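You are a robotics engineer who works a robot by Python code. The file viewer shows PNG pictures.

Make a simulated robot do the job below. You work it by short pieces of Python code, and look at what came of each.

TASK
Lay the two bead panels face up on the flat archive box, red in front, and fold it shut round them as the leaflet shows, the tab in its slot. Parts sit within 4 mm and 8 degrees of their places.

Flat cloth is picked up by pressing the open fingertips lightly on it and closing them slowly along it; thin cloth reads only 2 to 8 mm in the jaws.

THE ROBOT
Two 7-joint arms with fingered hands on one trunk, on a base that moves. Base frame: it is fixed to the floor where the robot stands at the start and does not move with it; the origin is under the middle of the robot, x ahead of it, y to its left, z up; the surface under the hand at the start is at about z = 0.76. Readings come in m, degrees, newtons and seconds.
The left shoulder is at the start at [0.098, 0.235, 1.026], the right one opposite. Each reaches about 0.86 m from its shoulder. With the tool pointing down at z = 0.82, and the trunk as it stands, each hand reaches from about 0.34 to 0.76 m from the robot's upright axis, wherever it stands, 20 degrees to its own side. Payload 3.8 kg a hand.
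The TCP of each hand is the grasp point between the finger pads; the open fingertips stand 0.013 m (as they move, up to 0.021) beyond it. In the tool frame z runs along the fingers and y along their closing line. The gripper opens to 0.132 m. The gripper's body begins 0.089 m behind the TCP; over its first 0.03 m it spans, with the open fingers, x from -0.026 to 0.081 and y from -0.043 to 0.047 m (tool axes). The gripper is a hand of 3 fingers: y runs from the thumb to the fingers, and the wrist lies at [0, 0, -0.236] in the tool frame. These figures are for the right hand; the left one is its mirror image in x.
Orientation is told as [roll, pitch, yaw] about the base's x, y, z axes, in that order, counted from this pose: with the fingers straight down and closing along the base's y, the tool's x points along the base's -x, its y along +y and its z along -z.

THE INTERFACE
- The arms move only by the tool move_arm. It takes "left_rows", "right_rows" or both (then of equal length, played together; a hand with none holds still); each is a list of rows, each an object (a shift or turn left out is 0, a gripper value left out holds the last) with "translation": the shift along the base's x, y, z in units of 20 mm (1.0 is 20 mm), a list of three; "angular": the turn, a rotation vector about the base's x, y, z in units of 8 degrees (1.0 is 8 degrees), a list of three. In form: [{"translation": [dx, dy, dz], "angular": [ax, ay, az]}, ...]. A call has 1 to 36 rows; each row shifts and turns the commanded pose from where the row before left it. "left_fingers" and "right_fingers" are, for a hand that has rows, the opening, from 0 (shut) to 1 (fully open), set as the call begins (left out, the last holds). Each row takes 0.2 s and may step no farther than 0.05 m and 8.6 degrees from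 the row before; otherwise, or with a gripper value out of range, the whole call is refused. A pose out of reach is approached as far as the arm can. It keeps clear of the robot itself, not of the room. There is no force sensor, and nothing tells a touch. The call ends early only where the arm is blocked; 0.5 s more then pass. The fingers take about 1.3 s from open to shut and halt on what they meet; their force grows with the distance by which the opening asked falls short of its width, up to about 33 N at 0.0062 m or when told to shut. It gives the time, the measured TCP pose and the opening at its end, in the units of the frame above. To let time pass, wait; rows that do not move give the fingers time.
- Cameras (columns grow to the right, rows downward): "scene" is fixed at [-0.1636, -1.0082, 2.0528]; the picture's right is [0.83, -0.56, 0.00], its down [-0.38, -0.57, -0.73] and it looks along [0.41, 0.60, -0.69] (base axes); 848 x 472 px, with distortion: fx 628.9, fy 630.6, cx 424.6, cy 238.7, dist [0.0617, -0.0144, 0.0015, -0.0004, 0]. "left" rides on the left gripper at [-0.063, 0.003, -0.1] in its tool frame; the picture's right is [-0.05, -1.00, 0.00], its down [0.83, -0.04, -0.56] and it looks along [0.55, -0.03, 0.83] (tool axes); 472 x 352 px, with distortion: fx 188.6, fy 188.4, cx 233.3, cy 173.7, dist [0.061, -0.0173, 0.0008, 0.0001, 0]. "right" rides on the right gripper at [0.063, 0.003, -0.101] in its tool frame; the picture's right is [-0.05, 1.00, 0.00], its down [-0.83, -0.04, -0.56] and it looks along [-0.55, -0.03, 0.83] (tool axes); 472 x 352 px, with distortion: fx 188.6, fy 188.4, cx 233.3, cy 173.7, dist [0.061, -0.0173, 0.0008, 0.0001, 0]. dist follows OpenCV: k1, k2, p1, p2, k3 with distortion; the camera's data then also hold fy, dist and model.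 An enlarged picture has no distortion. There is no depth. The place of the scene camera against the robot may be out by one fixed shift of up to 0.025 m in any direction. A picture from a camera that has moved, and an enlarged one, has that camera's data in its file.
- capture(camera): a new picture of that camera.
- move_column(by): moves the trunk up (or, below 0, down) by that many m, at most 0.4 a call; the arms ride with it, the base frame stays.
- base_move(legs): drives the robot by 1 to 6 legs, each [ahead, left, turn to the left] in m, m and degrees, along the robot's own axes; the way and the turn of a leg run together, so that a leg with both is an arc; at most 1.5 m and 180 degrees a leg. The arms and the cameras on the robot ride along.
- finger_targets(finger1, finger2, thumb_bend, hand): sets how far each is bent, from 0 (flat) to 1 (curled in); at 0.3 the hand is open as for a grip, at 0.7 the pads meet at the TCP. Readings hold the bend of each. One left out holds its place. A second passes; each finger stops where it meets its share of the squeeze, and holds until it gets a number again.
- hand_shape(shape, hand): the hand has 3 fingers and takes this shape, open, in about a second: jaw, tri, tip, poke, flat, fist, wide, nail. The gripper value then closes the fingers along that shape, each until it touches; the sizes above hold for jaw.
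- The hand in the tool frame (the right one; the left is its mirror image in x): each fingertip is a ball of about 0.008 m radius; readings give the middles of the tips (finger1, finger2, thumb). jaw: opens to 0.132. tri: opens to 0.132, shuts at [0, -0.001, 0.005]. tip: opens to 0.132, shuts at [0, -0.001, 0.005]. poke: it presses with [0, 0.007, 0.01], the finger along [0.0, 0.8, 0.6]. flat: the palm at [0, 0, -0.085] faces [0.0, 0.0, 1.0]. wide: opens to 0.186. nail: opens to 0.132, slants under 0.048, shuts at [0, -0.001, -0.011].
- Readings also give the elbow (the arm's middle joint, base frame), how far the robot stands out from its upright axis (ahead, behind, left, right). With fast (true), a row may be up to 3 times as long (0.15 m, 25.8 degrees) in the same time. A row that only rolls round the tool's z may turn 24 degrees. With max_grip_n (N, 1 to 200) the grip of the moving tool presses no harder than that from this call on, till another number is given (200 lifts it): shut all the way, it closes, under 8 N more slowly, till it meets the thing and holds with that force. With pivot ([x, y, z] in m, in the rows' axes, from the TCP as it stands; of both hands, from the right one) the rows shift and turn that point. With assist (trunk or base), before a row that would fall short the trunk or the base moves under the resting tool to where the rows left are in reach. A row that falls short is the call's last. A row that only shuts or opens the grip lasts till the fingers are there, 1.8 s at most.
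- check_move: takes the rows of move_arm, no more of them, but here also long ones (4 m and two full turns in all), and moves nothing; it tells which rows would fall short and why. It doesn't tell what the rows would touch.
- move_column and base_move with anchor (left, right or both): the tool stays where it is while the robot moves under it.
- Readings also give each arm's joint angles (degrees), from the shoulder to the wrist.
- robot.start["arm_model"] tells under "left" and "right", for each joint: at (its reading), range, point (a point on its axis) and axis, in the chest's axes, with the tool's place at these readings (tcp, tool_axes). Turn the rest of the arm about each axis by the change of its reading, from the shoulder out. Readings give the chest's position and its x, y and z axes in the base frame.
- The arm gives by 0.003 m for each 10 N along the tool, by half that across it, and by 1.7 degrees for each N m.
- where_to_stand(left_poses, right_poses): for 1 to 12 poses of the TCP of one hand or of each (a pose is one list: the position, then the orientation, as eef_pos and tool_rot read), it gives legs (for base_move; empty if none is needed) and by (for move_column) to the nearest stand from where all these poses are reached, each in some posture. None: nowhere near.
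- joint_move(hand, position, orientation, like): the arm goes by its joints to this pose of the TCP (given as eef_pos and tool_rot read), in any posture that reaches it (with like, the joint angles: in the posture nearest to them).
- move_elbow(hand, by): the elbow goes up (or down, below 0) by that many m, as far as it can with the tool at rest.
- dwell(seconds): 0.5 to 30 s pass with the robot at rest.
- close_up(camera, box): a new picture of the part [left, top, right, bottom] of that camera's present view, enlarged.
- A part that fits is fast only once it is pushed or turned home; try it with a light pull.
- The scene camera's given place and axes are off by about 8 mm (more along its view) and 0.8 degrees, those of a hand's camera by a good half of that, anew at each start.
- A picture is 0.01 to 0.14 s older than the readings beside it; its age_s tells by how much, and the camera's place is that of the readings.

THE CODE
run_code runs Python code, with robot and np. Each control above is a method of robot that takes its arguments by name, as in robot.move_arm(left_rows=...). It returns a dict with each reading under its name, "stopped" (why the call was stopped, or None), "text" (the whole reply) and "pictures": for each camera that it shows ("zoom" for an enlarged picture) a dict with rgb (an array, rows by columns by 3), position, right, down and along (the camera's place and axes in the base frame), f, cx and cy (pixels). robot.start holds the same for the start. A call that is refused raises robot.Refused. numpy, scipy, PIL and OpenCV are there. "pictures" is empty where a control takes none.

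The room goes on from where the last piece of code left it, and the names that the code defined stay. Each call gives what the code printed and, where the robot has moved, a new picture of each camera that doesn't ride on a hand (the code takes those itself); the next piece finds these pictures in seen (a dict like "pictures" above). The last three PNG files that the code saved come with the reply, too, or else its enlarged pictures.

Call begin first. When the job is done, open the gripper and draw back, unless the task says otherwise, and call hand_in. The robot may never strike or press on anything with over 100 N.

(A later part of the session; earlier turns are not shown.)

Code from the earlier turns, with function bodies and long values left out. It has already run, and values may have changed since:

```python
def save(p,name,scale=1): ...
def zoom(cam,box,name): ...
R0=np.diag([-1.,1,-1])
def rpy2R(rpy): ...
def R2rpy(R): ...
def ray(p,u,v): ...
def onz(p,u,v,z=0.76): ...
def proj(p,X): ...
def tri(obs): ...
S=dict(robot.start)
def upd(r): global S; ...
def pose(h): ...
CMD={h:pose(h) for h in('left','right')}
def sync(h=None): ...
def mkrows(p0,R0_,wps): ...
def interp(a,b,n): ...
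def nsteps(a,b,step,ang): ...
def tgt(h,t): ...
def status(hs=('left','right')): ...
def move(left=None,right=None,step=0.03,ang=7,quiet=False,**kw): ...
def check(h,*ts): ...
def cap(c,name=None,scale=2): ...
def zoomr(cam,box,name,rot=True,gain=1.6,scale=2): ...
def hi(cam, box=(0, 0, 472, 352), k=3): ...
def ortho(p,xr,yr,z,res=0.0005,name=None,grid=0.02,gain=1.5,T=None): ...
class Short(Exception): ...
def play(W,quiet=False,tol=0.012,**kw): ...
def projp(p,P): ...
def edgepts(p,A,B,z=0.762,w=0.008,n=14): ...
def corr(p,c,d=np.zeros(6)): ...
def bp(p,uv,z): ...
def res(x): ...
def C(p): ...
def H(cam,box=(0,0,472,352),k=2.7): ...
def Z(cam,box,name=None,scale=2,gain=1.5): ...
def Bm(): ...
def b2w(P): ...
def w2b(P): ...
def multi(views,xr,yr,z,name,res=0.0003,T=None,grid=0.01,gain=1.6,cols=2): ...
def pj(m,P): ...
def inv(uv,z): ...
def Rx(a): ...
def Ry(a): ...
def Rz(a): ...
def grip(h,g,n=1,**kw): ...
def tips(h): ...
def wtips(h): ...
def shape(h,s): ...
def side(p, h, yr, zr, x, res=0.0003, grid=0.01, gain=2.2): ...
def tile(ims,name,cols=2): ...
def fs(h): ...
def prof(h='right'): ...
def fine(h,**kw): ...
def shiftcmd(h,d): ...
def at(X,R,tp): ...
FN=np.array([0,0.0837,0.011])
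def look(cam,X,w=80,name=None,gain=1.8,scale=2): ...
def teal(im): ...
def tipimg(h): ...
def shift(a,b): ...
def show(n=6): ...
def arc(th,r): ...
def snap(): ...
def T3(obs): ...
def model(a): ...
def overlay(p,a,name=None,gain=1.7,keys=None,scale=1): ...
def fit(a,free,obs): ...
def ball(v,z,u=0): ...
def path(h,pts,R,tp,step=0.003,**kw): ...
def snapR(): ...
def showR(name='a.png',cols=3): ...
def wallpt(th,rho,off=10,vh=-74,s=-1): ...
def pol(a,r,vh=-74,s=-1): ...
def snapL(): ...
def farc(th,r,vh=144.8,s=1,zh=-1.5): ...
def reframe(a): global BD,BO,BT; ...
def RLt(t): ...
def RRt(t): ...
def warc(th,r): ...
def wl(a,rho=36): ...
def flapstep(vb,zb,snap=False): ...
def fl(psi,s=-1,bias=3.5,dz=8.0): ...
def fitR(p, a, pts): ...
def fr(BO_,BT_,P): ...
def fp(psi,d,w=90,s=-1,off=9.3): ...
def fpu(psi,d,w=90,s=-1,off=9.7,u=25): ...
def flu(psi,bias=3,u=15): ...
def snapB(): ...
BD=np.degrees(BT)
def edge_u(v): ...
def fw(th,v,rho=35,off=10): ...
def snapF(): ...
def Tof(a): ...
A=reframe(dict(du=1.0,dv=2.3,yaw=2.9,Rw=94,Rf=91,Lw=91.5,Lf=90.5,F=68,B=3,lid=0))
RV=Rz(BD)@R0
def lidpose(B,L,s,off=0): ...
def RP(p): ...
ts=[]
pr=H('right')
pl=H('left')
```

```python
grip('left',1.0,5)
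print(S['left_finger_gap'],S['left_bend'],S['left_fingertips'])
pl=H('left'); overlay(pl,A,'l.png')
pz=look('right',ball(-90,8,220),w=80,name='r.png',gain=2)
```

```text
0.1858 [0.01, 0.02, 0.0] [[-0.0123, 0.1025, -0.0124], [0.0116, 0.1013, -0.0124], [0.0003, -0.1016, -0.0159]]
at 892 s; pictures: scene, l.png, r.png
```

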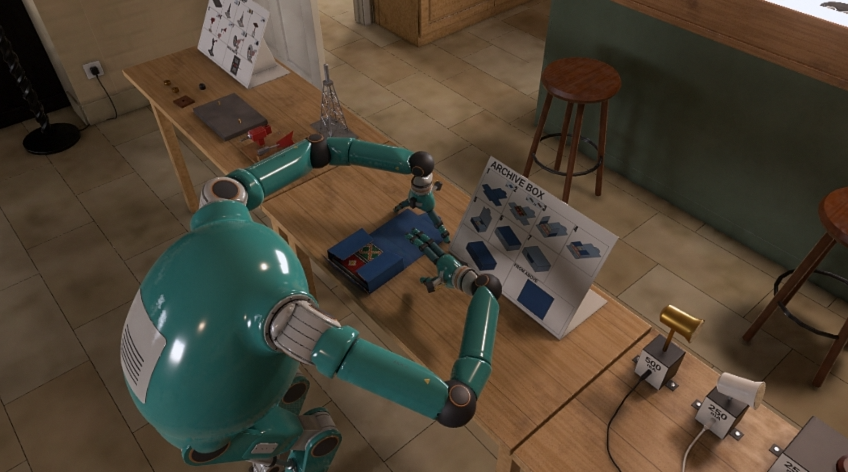

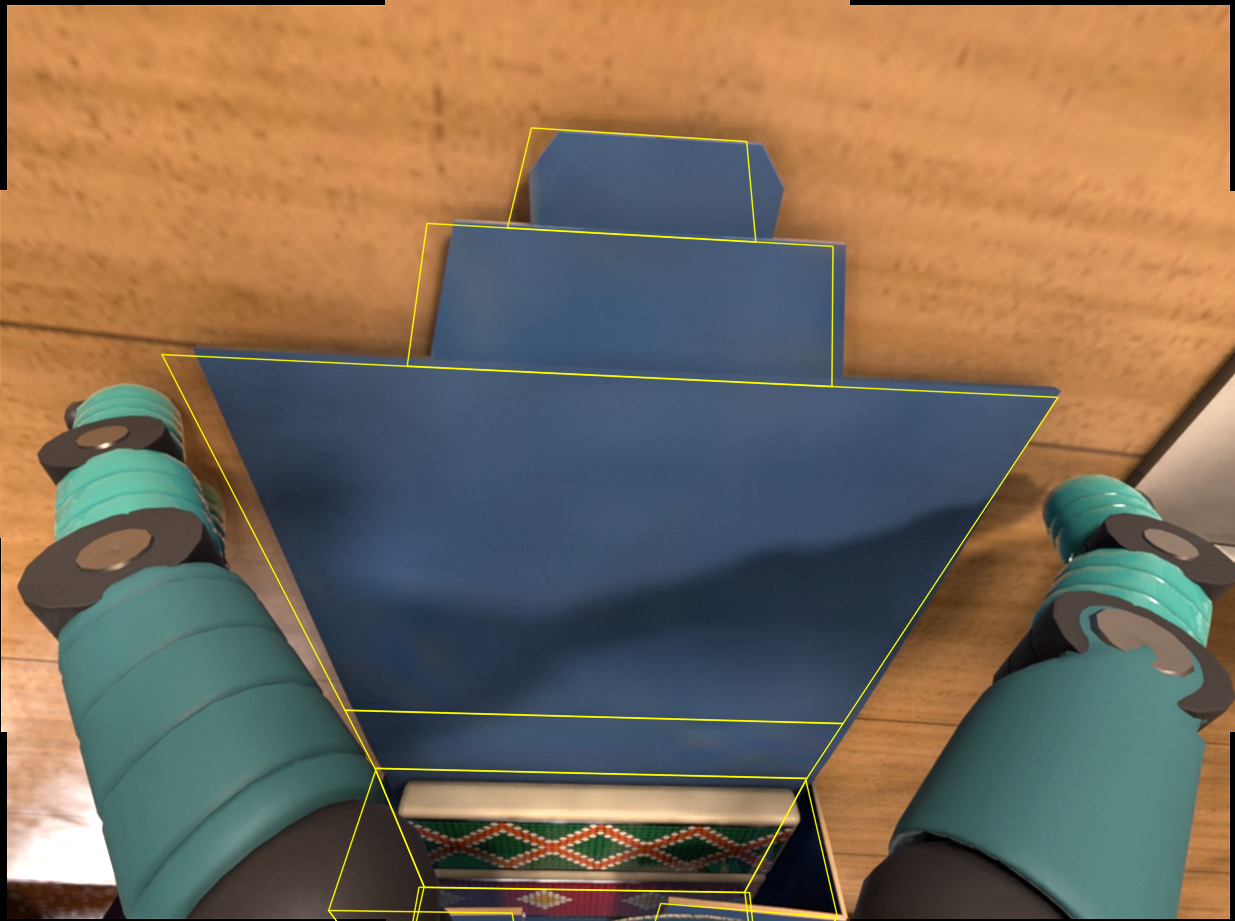

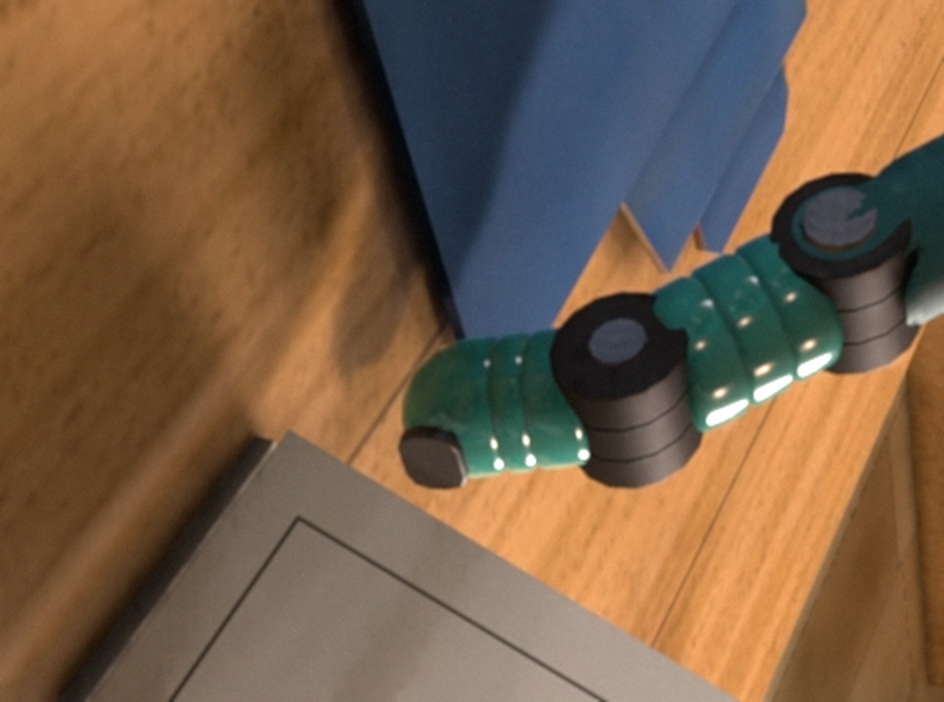

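```python
move(left=(ball(-4,60,220),RV),step=0.015)
shape('left','jaw')
grip('left',0.52,4)
move(left=(ball(120,60,270),RV))
move(left=(ball(120,24,270),RV),step=0.01)
for z in (21,19,18,17,16,15,14):
    move(left=(ball(120,z,270),RV),step=0.002,quiet=True); print(z,np.round((pose('left')[0]-CMD['left'][0])*1000,1),np.round(np.array(S['left_fingertips'])*1000,1).tolist())
pz=look('right',ball(120,8,270),w=60,name='r.png',gain=2)
ps=look('scene',ball(120,10,270),w=70,name='s.png',gain=1.8)
move(left=(ball(120,40,270),RV),step=0.01)
```

```text
left [0.6107 0.1217 0.8211] [ 0.1 -0.2 10.4] err mm [-0.4  2.6  0.9] deg [ 0.1 -0.2 -0.3] gap 0.1857 q [112  48 -66  76 -93  96 -28]
left [0.6369 0.2534 0.8203] [ 0.1 -0.1 10.4] err mm [-0.4  3.2  0.1] deg [ 0.1 -0.1 -0.3] gap 0.0685 q [108  60 -64  71 -92  95 -45]
left [0.6383 0.2519 0.7855] [ 0.2 -0.2 10.4] err mm [1.  1.7 1.3] deg [ 0.2 -0.2 -0.3] gap 0.0685 q [105  59 -65  71 -93  92 -45]
21 [-0.8  2.8  0. ] [[-11.9, 41.9, 4.9], [11.7, 41.7, 5.5], [0.6, -44.0, 3.4]]
19 [-1.   2.3  0.4] [[-11.9, 41.9, 4.9], [11.7, 41.7, 5.5], [0.6, -44.0, 3.4]]
18 [0.3 2.3 2.1] [[-11.9, 41.9, 4.9], [11.7, 41.7, 5.5], [0.6, -44.0, 3.4]]
17 [1.1 0.6 1.3] [[-11.9, 41.9, 4.9], [11.7, 41.7, 5.5], [0.6, -44.0, 3.4]]
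16 [-0.1  2.2  1.9] [[-11.9, 41.9, 4.9], [11.7, 41.7, 5.5], [0.6, -44.0, 3.4]]
15 [1.4 1.6 1.6] [[-11.9, 41.9, 4.9], [11.7, 41.7, 5.5], [0.6, -44.0, 3.4]]
14 [-0.8  2.7  2. ] [[-11.9, 41.9, 4.9], [11.7, 41.7, 5.5], [0.6, -44.0, 3.4]]
left [0.6372 0.2514 0.8004] [ 0.1 -0.2 10.4] err mm [-0.1  1.2  0.2] deg [ 0.1 -0.2 -0.3] gap 0.0685 q [106  59 -64  71 -93  93 -44]
at 904 s; pictures: scene, r.png, s.png
```

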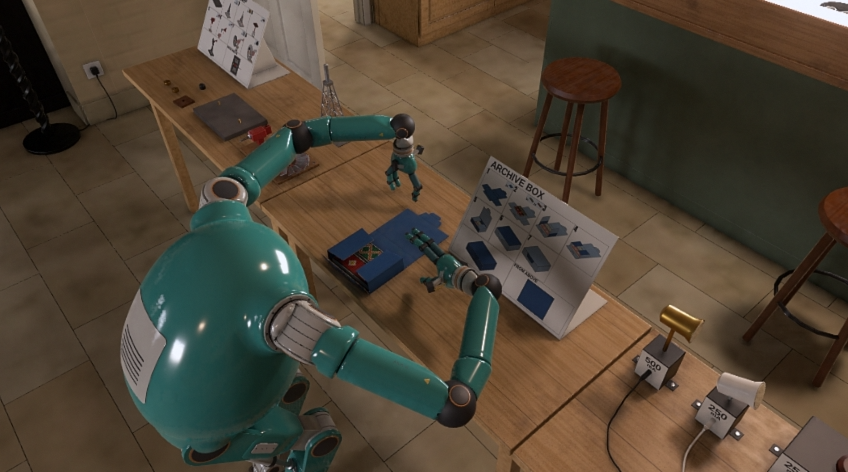

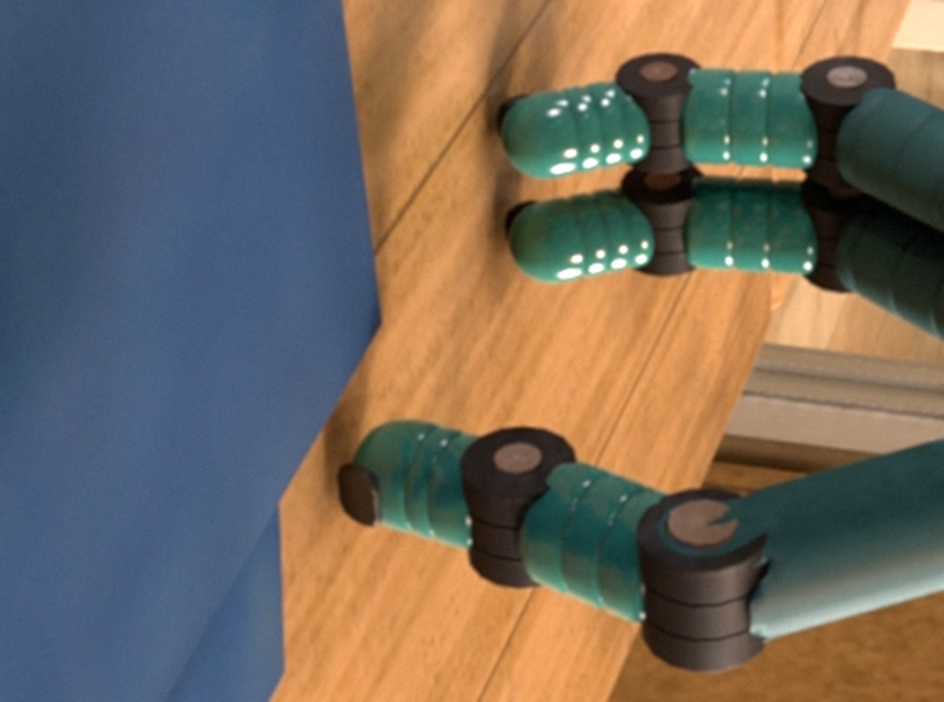

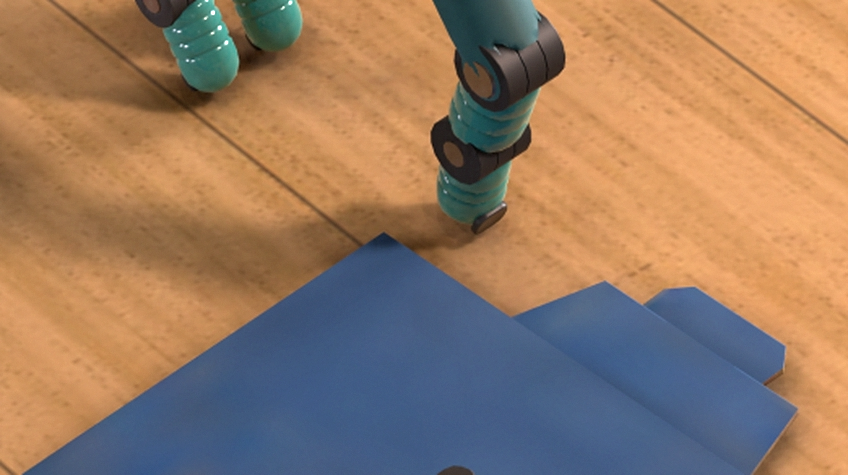

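```python
grip('left',0.72,3)
RPN=Rz(BD-8)@R0
move(left=(ball(-5,40,264),RPN))
move(left=(ball(-5,22,264),RPN),step=0.006)
print(np.round(w2b(wtips('left'))*1000-[0,0,760.2],1).tolist())
pl=H('left'); overlay(pl,dict(A,B=1.8),'l.png')
ps=look('scene',ball(0,10,260),w=70,name='s.png',gain=1.8)
```

```text
left [0.6567 0.1275 0.8009] [ 0.  -0.1  2.6] err mm [2.1 1.3 0.7] deg [ 0.  -0.1 -0.1] gap 0.0941 q [112  42 -67  59 -95  94 -46]
left [0.6548 0.1288 0.7817] [-0.1 -0.1  2.6] err mm [ 0.2  2.6 -0.5] deg [-0.1 -0.1 -0.1] gap 0.0941 q [110  42 -67  60 -96  92 -46]
[[284.5, 50.5, 16.2], [260.3, 54.5, 16.0], [257.3, -58.8, 17.0]]
at 908 s; pictures: scene, l.png, s.png
```

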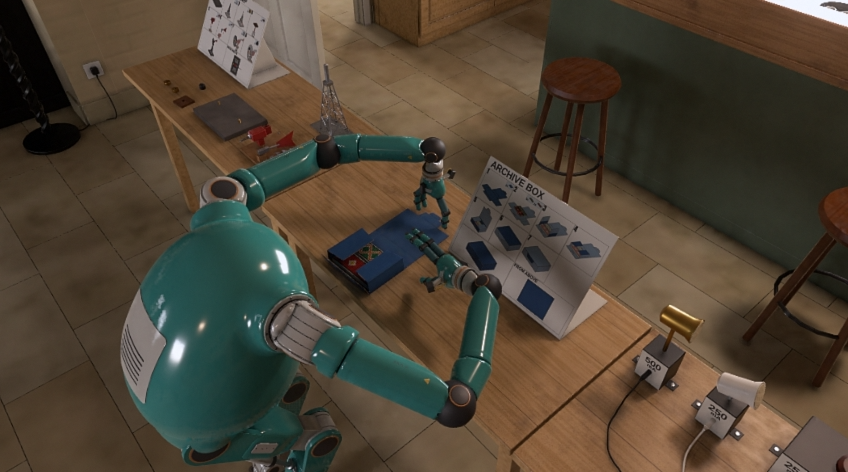

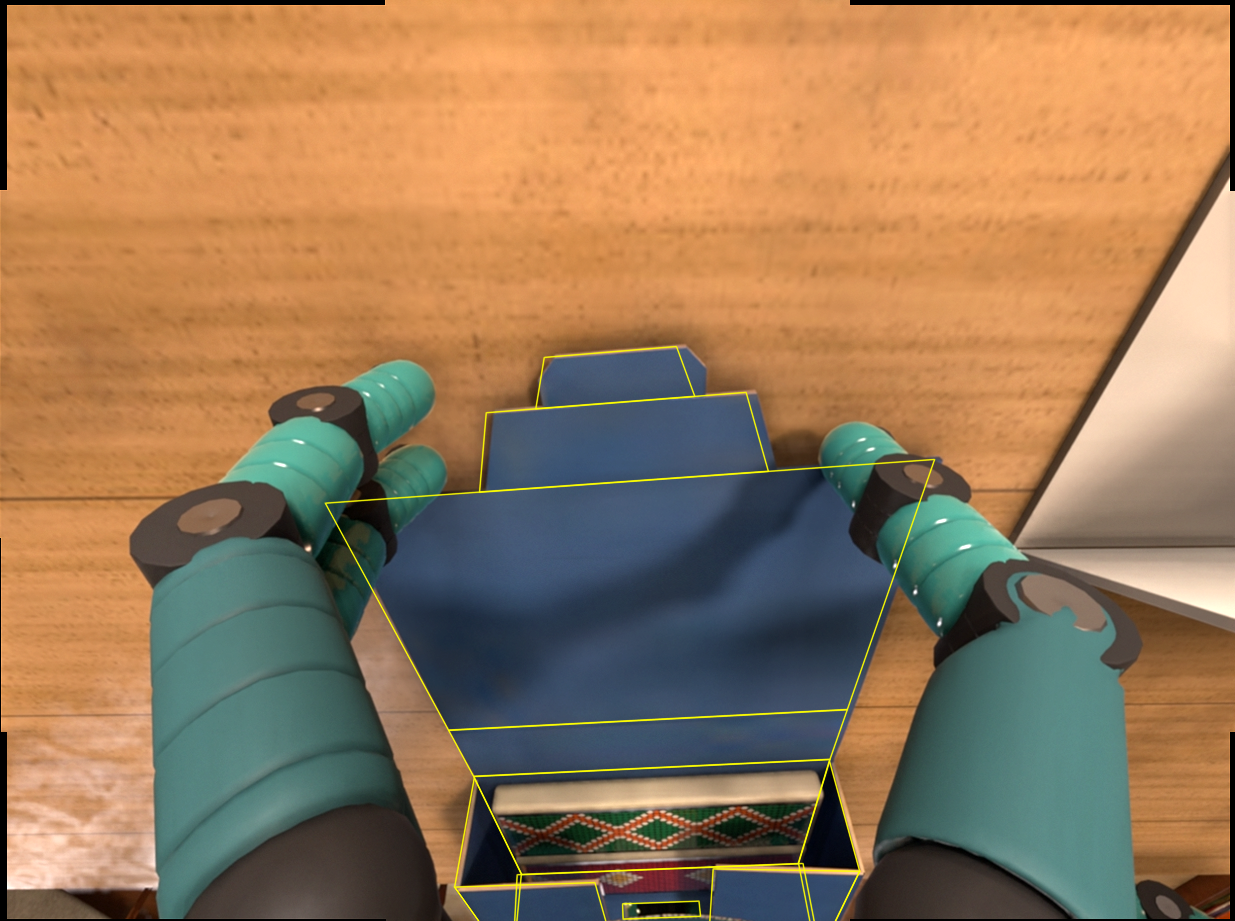

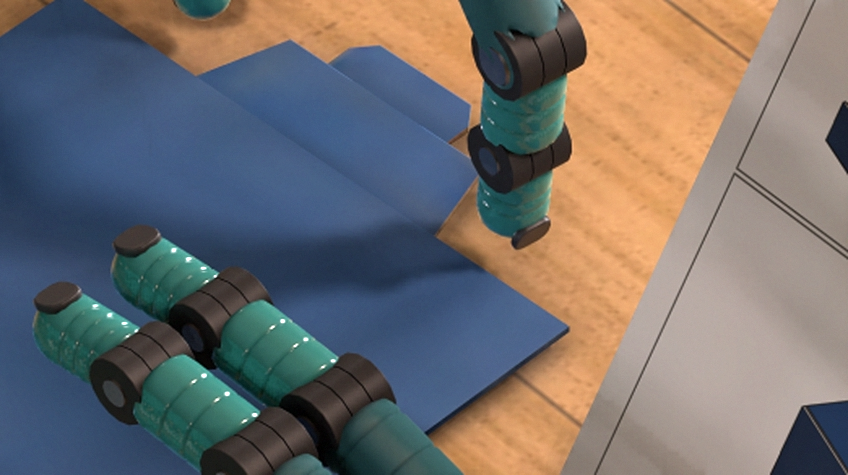

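```python
move(left=(ball(-5,14,263.5),RPN),step=0.003)
grip('left',0.48,8,max_grip_n=7)
print(S['left_finger_gap'],S['left_bend'],S['left_fingertips'])
print(np.round(w2b(wtips('left'))*1000-[0,0,760.2],1).tolist())
upd(robot.dwell(seconds=1))
print(S['left_finger_gap'],S['left_bend'],S['left_fingertips'])
pl=H('left'); overlay(pl,dict(A,B=1.8),'l.png')
ps=look('scene',ball(0,10,260),w=70,name='s.png',gain=1.8)
pz=look('right',ball(0,8,260),w=60,name='r.png',gain=2)
```

```text
left [0.6554 0.1284 0.7748] [-0.1 -0.1  2.6] err mm [1.3 2.3 0.6] deg [-0.1 -0.1 -0.1] gap 0.0941 q [110  42 -67  60 -96  91 -46]
0.063 [0.51, 0.51, 0.51] [[-0.0122, 0.0394, 0.0055], [0.0121, 0.0401, 0.0048], [-0.0003, -0.0398, 0.0037]]
[[282.7, 34.2, 9.1], [258.8, 38.3, 9.7], [259.8, -42.6, 11.0]]
0.063 [0.51, 0.51, 0.51] [[-0.0122, 0.0394, 0.0055], [0.0121, 0.0401, 0.0048], [-0.0003, -0.0398, 0.0037]]
at 913 s; pictures: scene, l.png, s.png, r.png
```

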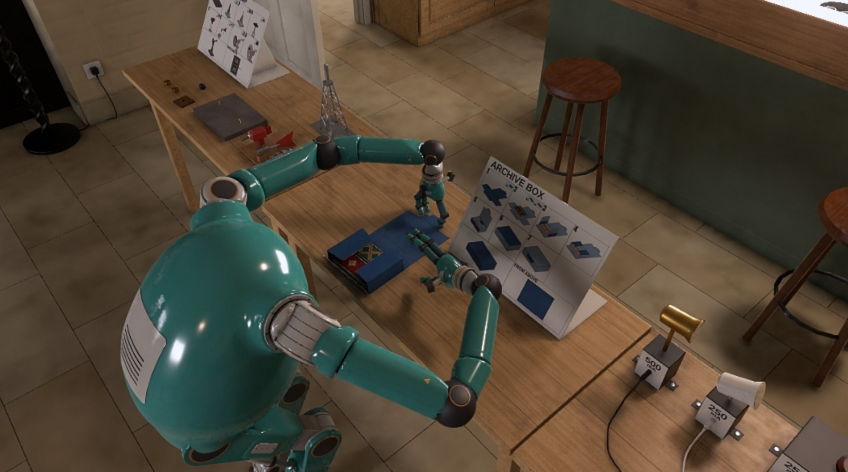

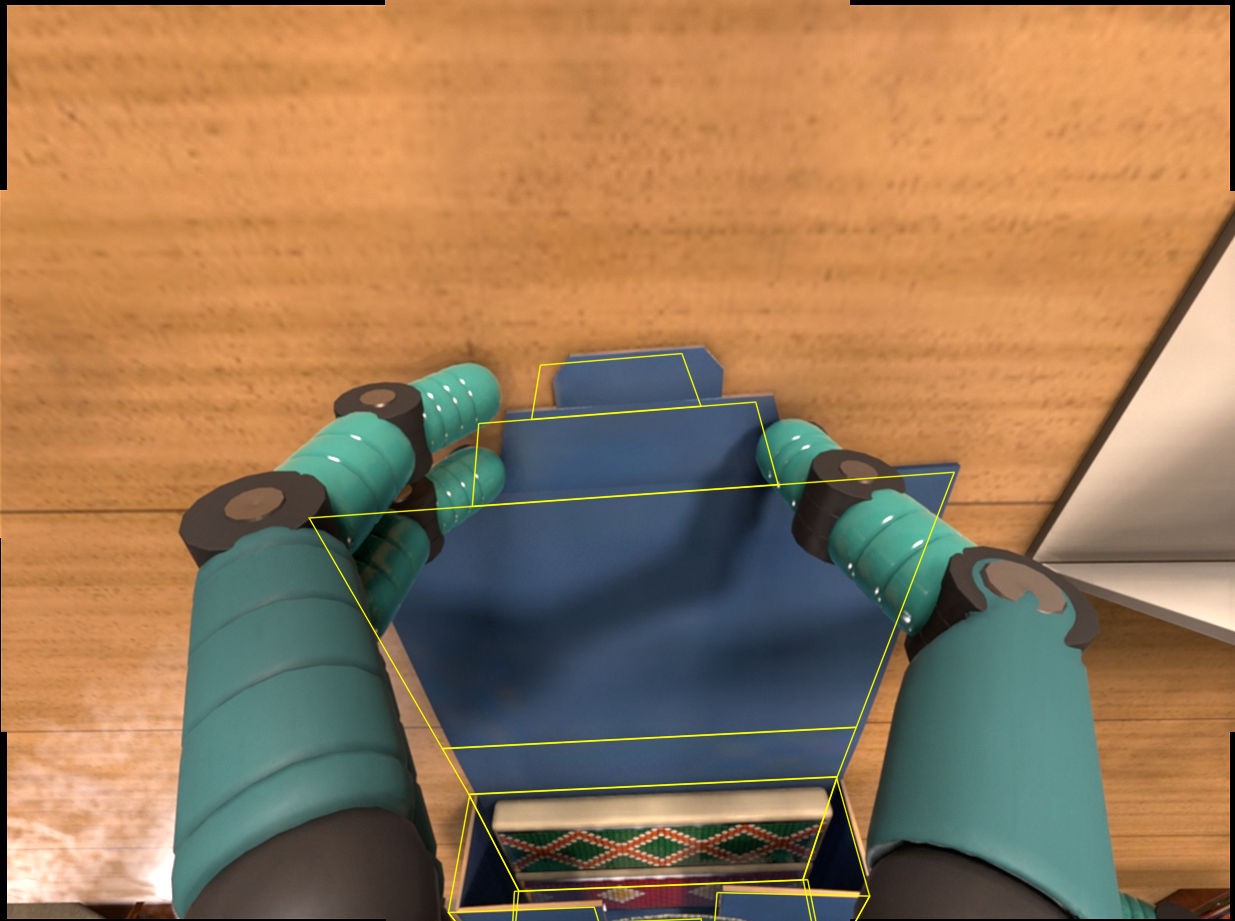

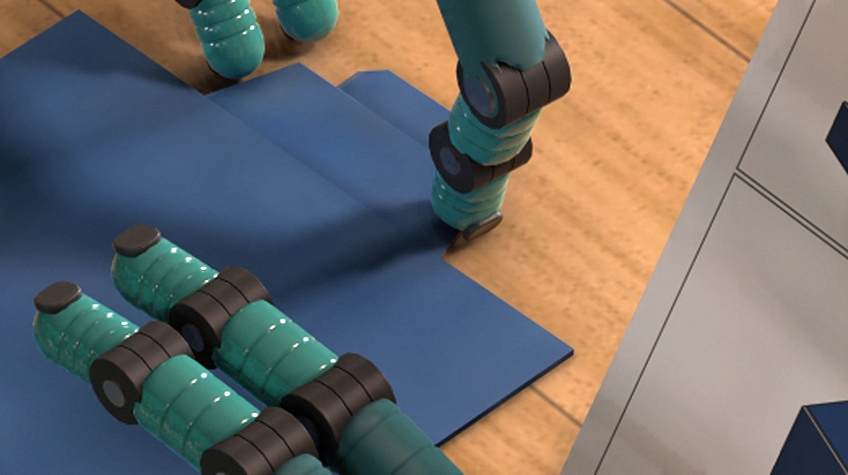

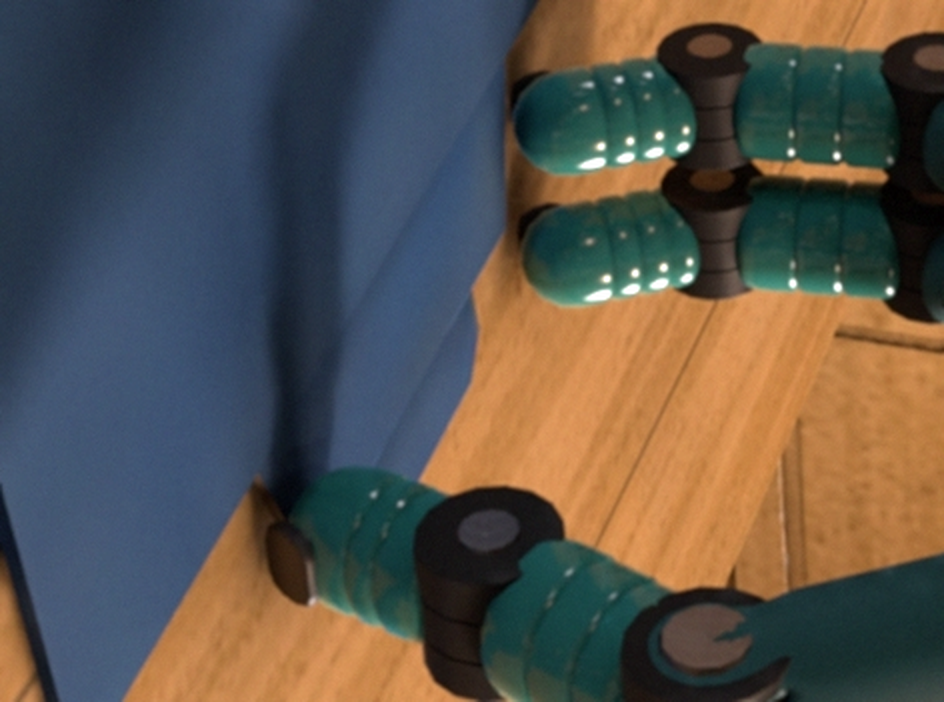

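```python
grip('left',0.35,8,max_grip_n=7)
print(S['left_finger_gap'],S['left_bend'],S['left_fingertips'])
print(np.round(w2b(wtips('left'))*1000-[0,0,760.2],1).tolist())
upd(robot.dwell(seconds=1))
print(S['left_finger_gap'],S['left_bend'],S['left_fingertips'])
pl=H('left'); overlay(pl,dict(A,B=1.8),'l.png')
ps=look('scene',ball(0,10,260),w=70,name='s.png',gain=1.8)
pz=look('right',ball(0,8,260),w=60,name='r.png',gain=2)
```

```text
0.0521 [0.58, 0.52, 0.54] [[-0.0122, 0.0278, 0.0045], [0.0123, 0.0383, 0.0048], [-0.0003, -0.0361, 0.0041]]
[[281.0, 22.6, 10.3], [258.1, 36.3, 9.9], [260.4, -39.1, 10.8]]
0.0521 [0.58, 0.52, 0.54] [[-0.0122, 0.0278, 0.0045], [0.0123, 0.0383, 0.0048], [0.0007, -0.0352, 0.0046]]
at 916 s; pictures: scene, l.png, s.png, r.png
```

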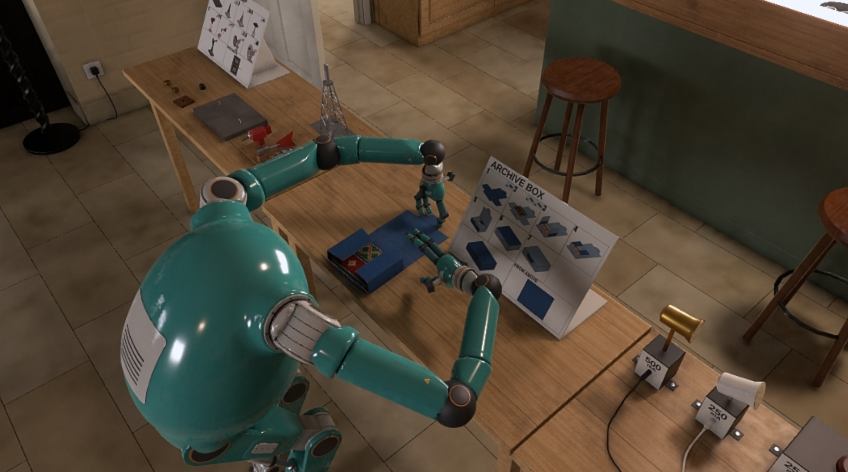

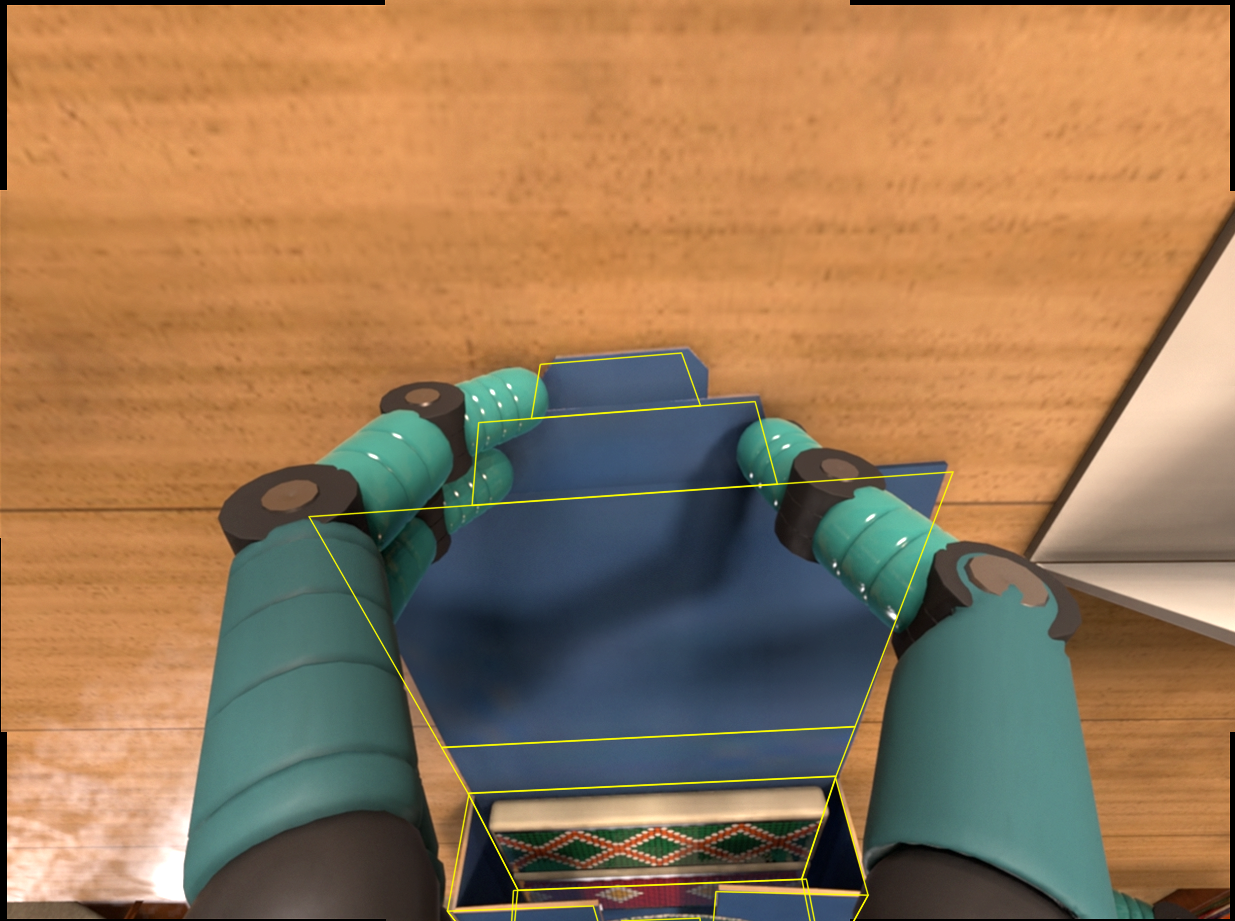

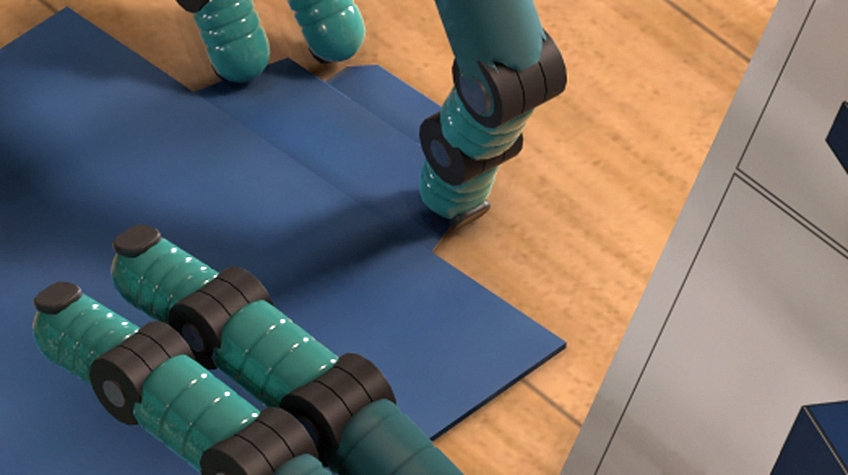

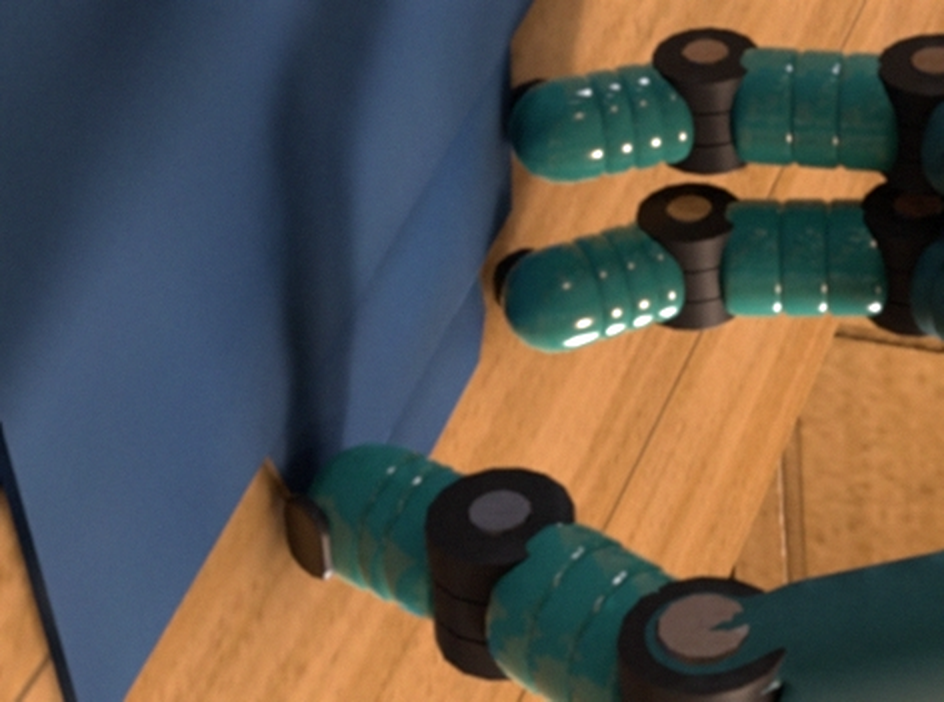

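```python
P0=ball(-3,1.0,258.5); p0,Rg0=CMD['left']; TG=Rg0.T@(P0-p0); print(TG)
def Rv(p): return Rz(BD)@Ry(-p)@Rz(-BD)
def lidgrip(B,L,pitch,s=147.0):
    u,z=lidpose(B,L,s); return at(ball(-3,z+1.0,u),Rv(pitch)@Rg0,TG)
def arc(keys,step=0.004):
    w=[];a=CMD['left']
    for k in keys:
        b=lidgrip(*k); w+=interp(a,b,nsteps(a,b,step,3)); a=b
    return play({'left':w})
arc([(2,1.5,3),(5,4,8),(8,6,12)],0.003)
print(S['left_finger_gap'],S['left_bend'],S['left_fingertips'])
pl=H('left'); overlay(pl,dict(A,B=8,lid=6),'l.png')
pr=H('right'); overlay(pr,dict(A,B=8,lid=6),'r.png')
ps=look('scene',ball(0,30,150),w=160,name='s.png',gain=1.6)
```

```text
[0.0052 0.0013 0.013 ]
left [0.6477 0.1276 0.8166] [  1.5 -12.    2.4] err mm [ 1.1  2.9 -0.3] deg [-0.2 -0.1 -0.1] gap 0.0454 q [ 111   50  -67   80 -103   89  -33]
0.0454 [0.56, 0.56, 0.56] [[-0.0119, 0.0313, 0.0046], [0.0123, 0.0316, 0.0058], [-0.0007, -0.0312, 0.0041]]
at 920 s; pictures: scene, l.png, r.png, s.png
```

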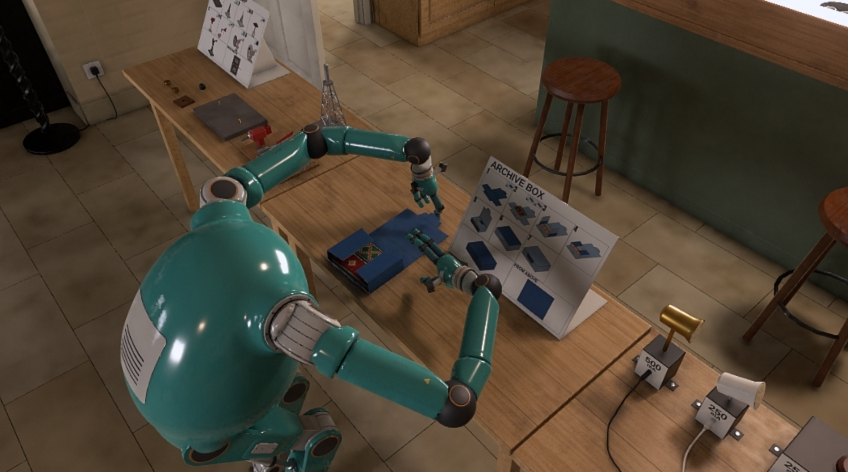

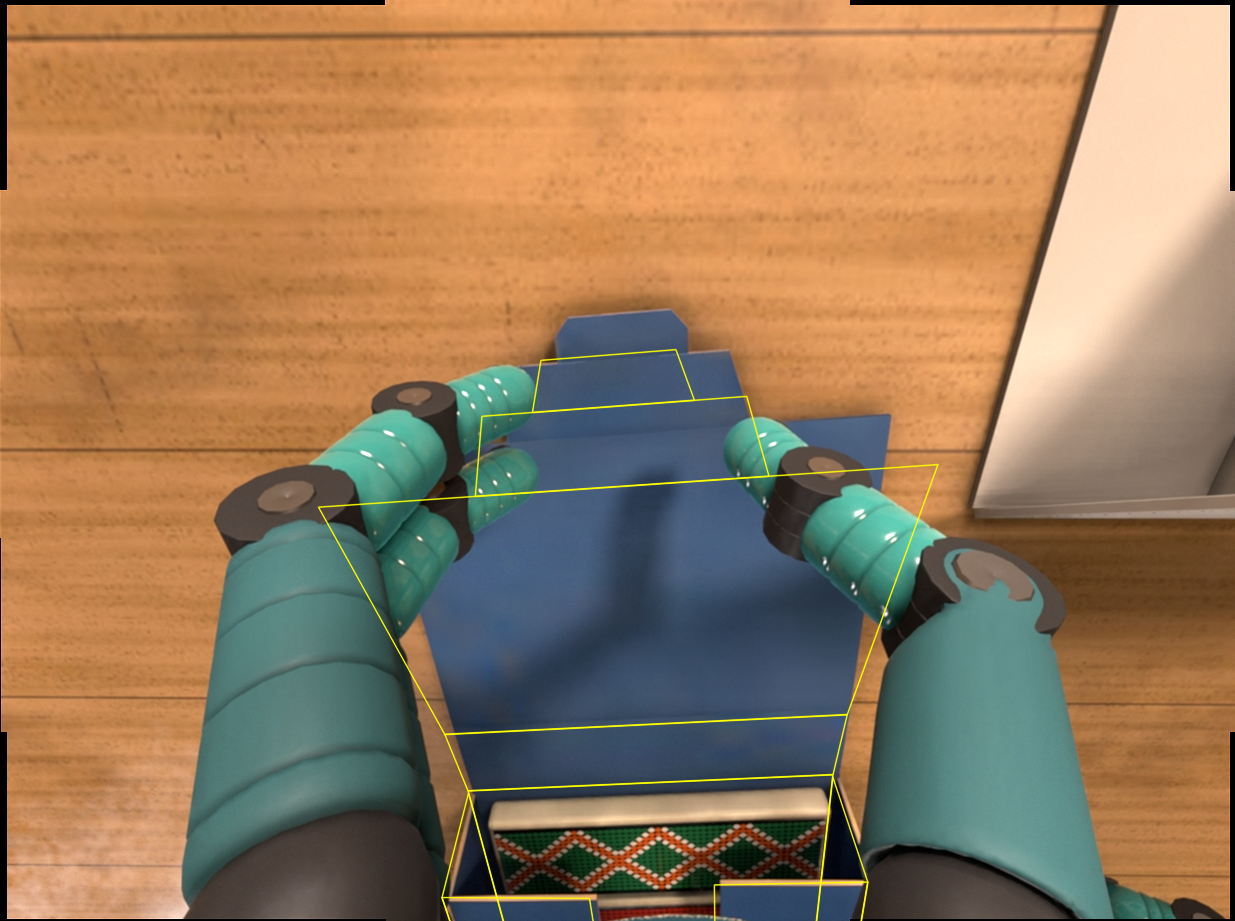

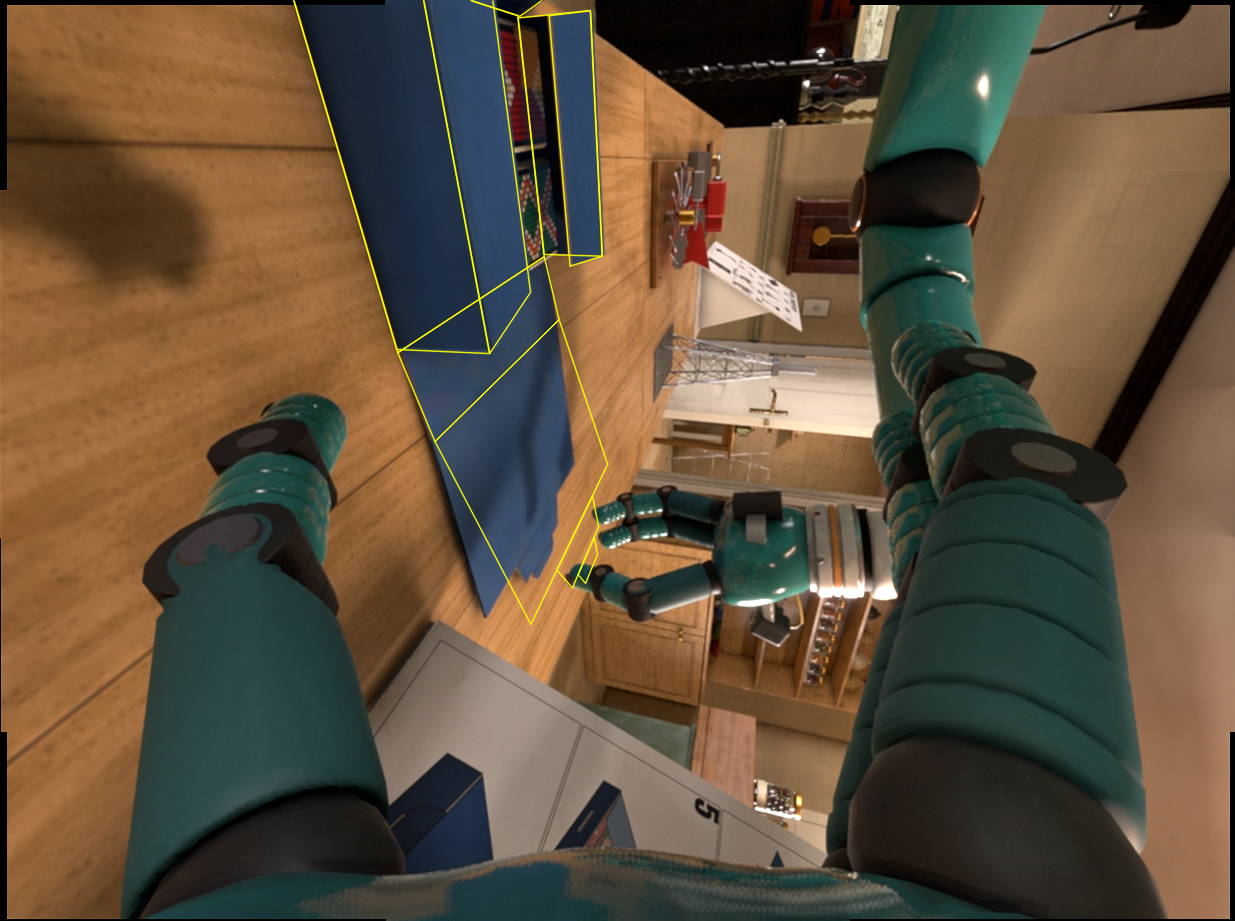

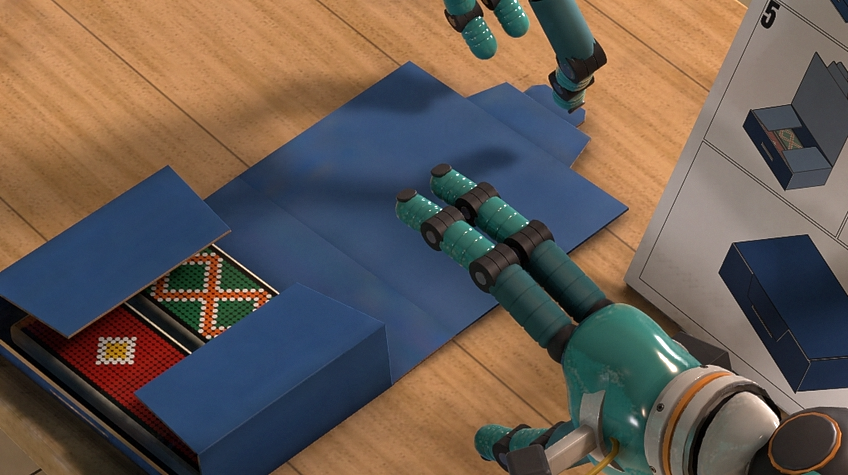

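```python
grip('left',1.0,4,max_grip_n=10)
move(left=(ball(60,130,220),RV))
RL=RLt(76)
tg=at(ball(112,30,200),RL,FN)
check('left',tg)
move(left=(tg[0]+[0,0,0.04],RLt(40)))
print(S['left_elbow'])
move(left=tg)
print(S['left_elbow'])
pl=H('left'); overlay(pl,dict(A,B=1.8),'l.png')
```

```text
left [0.6002 0.1836 0.8918] [-0.1 -0.3 10.6] err mm [0.9 1.7 1.6] deg [-0.  -0.3 -0.1] gap 0.1315 q [114  58 -62  80 -88 102 -31]
every row is in reach
left fingertips at the last pose, as now bent (base frame): [[0.582, 0.238, 0.802], [0.558, 0.233, 0.802], [0.576, 0.201, 0.946]]
left [0.5735 0.2218 0.9145] [-39.9  -0.1  10.8] err mm [1.7 1.9 0.4] deg [ 0.1 -0.1  0.1] gap 0.1316 q [ 90  82 -43  92 -60  75 -48]
[0.2825, 0.499, 1.0297]
left [0.5735 0.2208 0.8735] [-75.9  -0.1  10.9] err mm [ 1.7  0.9 -0.6] deg [ 0.1 -0.1  0.2] gap 0.1316 q [ 59  76 -25  86 -30  61 -82]
[0.2399, 0.5156, 0.936]
at 926 s; pictures: scene, l.png
```

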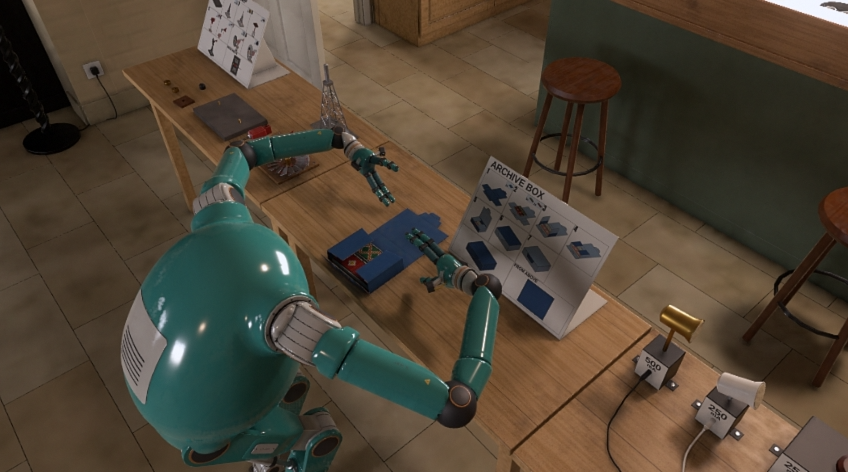

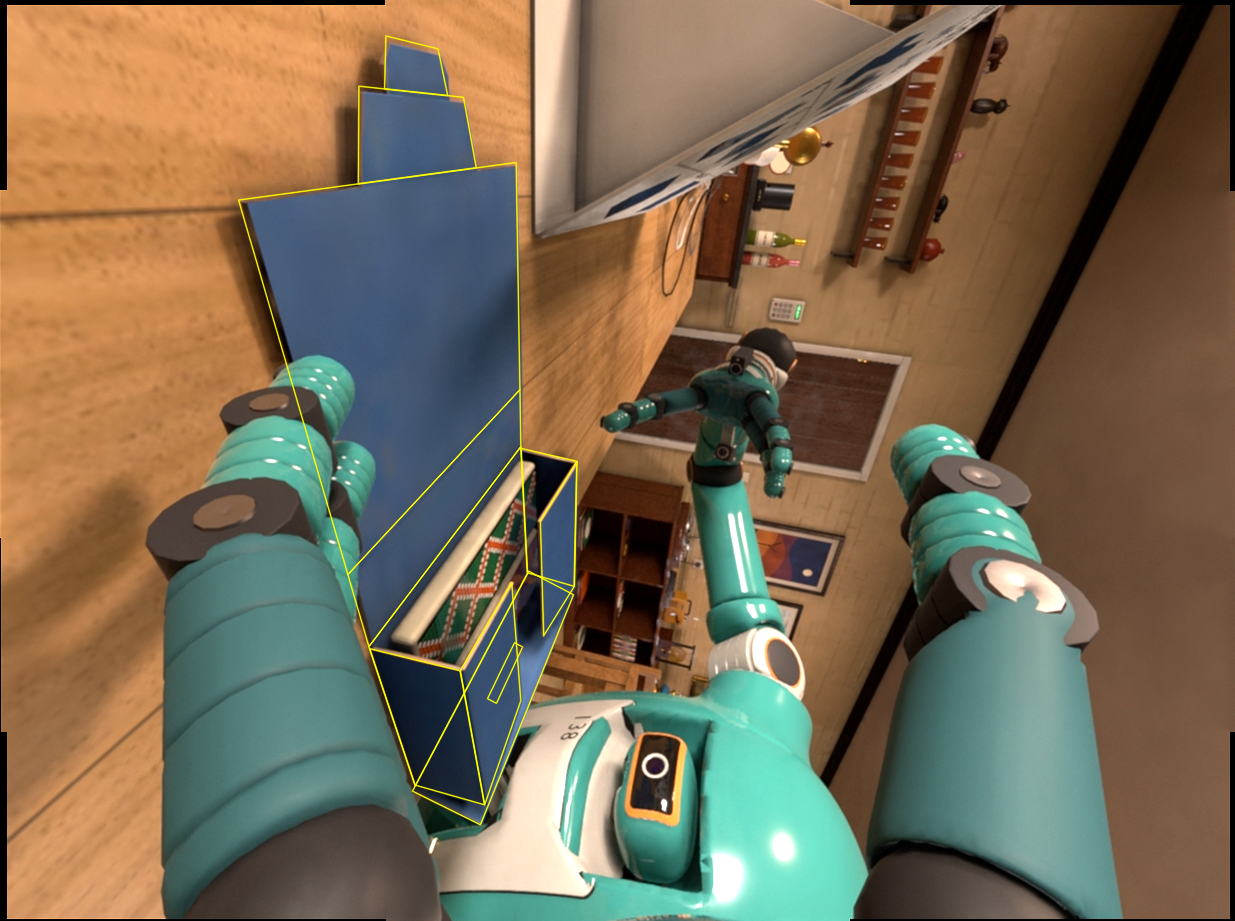

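```python
print([j['range'] for j in robot.start['arm_model']['left']['joints']] if 'joints' in robot.start['arm_model']['left'] else robot.start['arm_model']['left'])
path('left',[ball(104,6,205),ball(102,0,205)],RL,FN,step=0.004)
print(np.round(w2b(wtips('left'))*1000-[0,0,760.2],1).tolist())
path('left',[ball(100,-2,205)],RL,FN,step=0.002)
print(np.round(w2b(wtips('left'))*1000-[0,0,760.2],1).tolist())
path('left',[ball(93,-2,205)],RL,FN,step=0.002)
print(np.round(w2b(wtips('left'))*1000-[0,0,760.2],1).tolist())
pz=look('left',ball(90,5,205),w=110,name='l.png',gain=2)
ps=look('scene',ball(88,5,205),w=50,name='s.png',gain=1.8)
pz=look('right',ball(88,5,205),w=50,name='r.png',gain=2)
```

```text
{'at': [106.24, 71.05, -35.68, 123.76, -67.73, 115.16, -6.73], 'range': [[-66.0, 170.0], [-23.0, 147.0], [-147.0, 147.0], [2.0, 144.0], [-164.0, 164.0], [-115.0, 115.0], [-172.0, 172.0]], 'point': [[0.02, 0.1739, 0.0], [0.0396, 0.2352, 0.0249], [0.0944, 0.3051, 0.0633], [0.2288, 0.4505, 0.1754], [0.2343, 0.3729, 0.2377], [0.2085, 0.191, 0.3226], [0.2367, 0.191, 0.2754]], 'axis': [[0.0, -0.9553, -0.2955], [-0.2796, -0.2837, 0.9172], [-0.5662, -0.7228, -0.3962], [0.7929, -0.3464, -0.5013], [0.1276, 0.8988, -0.4193], [0.8519, 0.1172, 0.5105], [-0.514, 0.0001, 0.8578]], 'slides': [False, False, False, False, False, False, False], 'tcp': [0.33, 0.191, 0.1199], 'tool_axes': [[-0.8578, -0.0001, -0.514], [-0.0001, 1.0, -0.0001], [0.514, -0.0001, -0.8578]]}
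left [0.5794 0.2138 0.8446] [-76.   -0.1  10.9] err mm [0.9 2.8 0.5] deg [ 0.  -0.1  0.2] gap 0.1316 q [ 59  72 -27  84 -32  61 -84]
[[219.1, 108.2, 11.5], [194.9, 107.5, 12.1], [206.2, 73.2, 156.9]]
left [0.5796 0.2115 0.8428] [-76.   -0.1  10.9] err mm [0.7 2.4 0.7] deg [ 0.  -0.1  0.2] gap 0.1316 q [ 59  72 -27  84 -32  61 -84]
[[218.9, 105.9, 9.7], [194.7, 105.2, 10.3], [206.0, 70.9, 155.1]]
left [0.5815 0.2049 0.8419] [-76.   -0.1  10.9] err mm [ 1.3  2.7 -0.2] deg [ 0.  -0.1  0.2] gap 0.1316 q [ 60  71 -28  84 -33  60 -84]
[[219.6, 99.0, 8.8], [195.4, 98.4, 9.4], [206.6, 64.1, 154.2]]
at 930 s; pictures: scene, l.png, s.png, r.png
```

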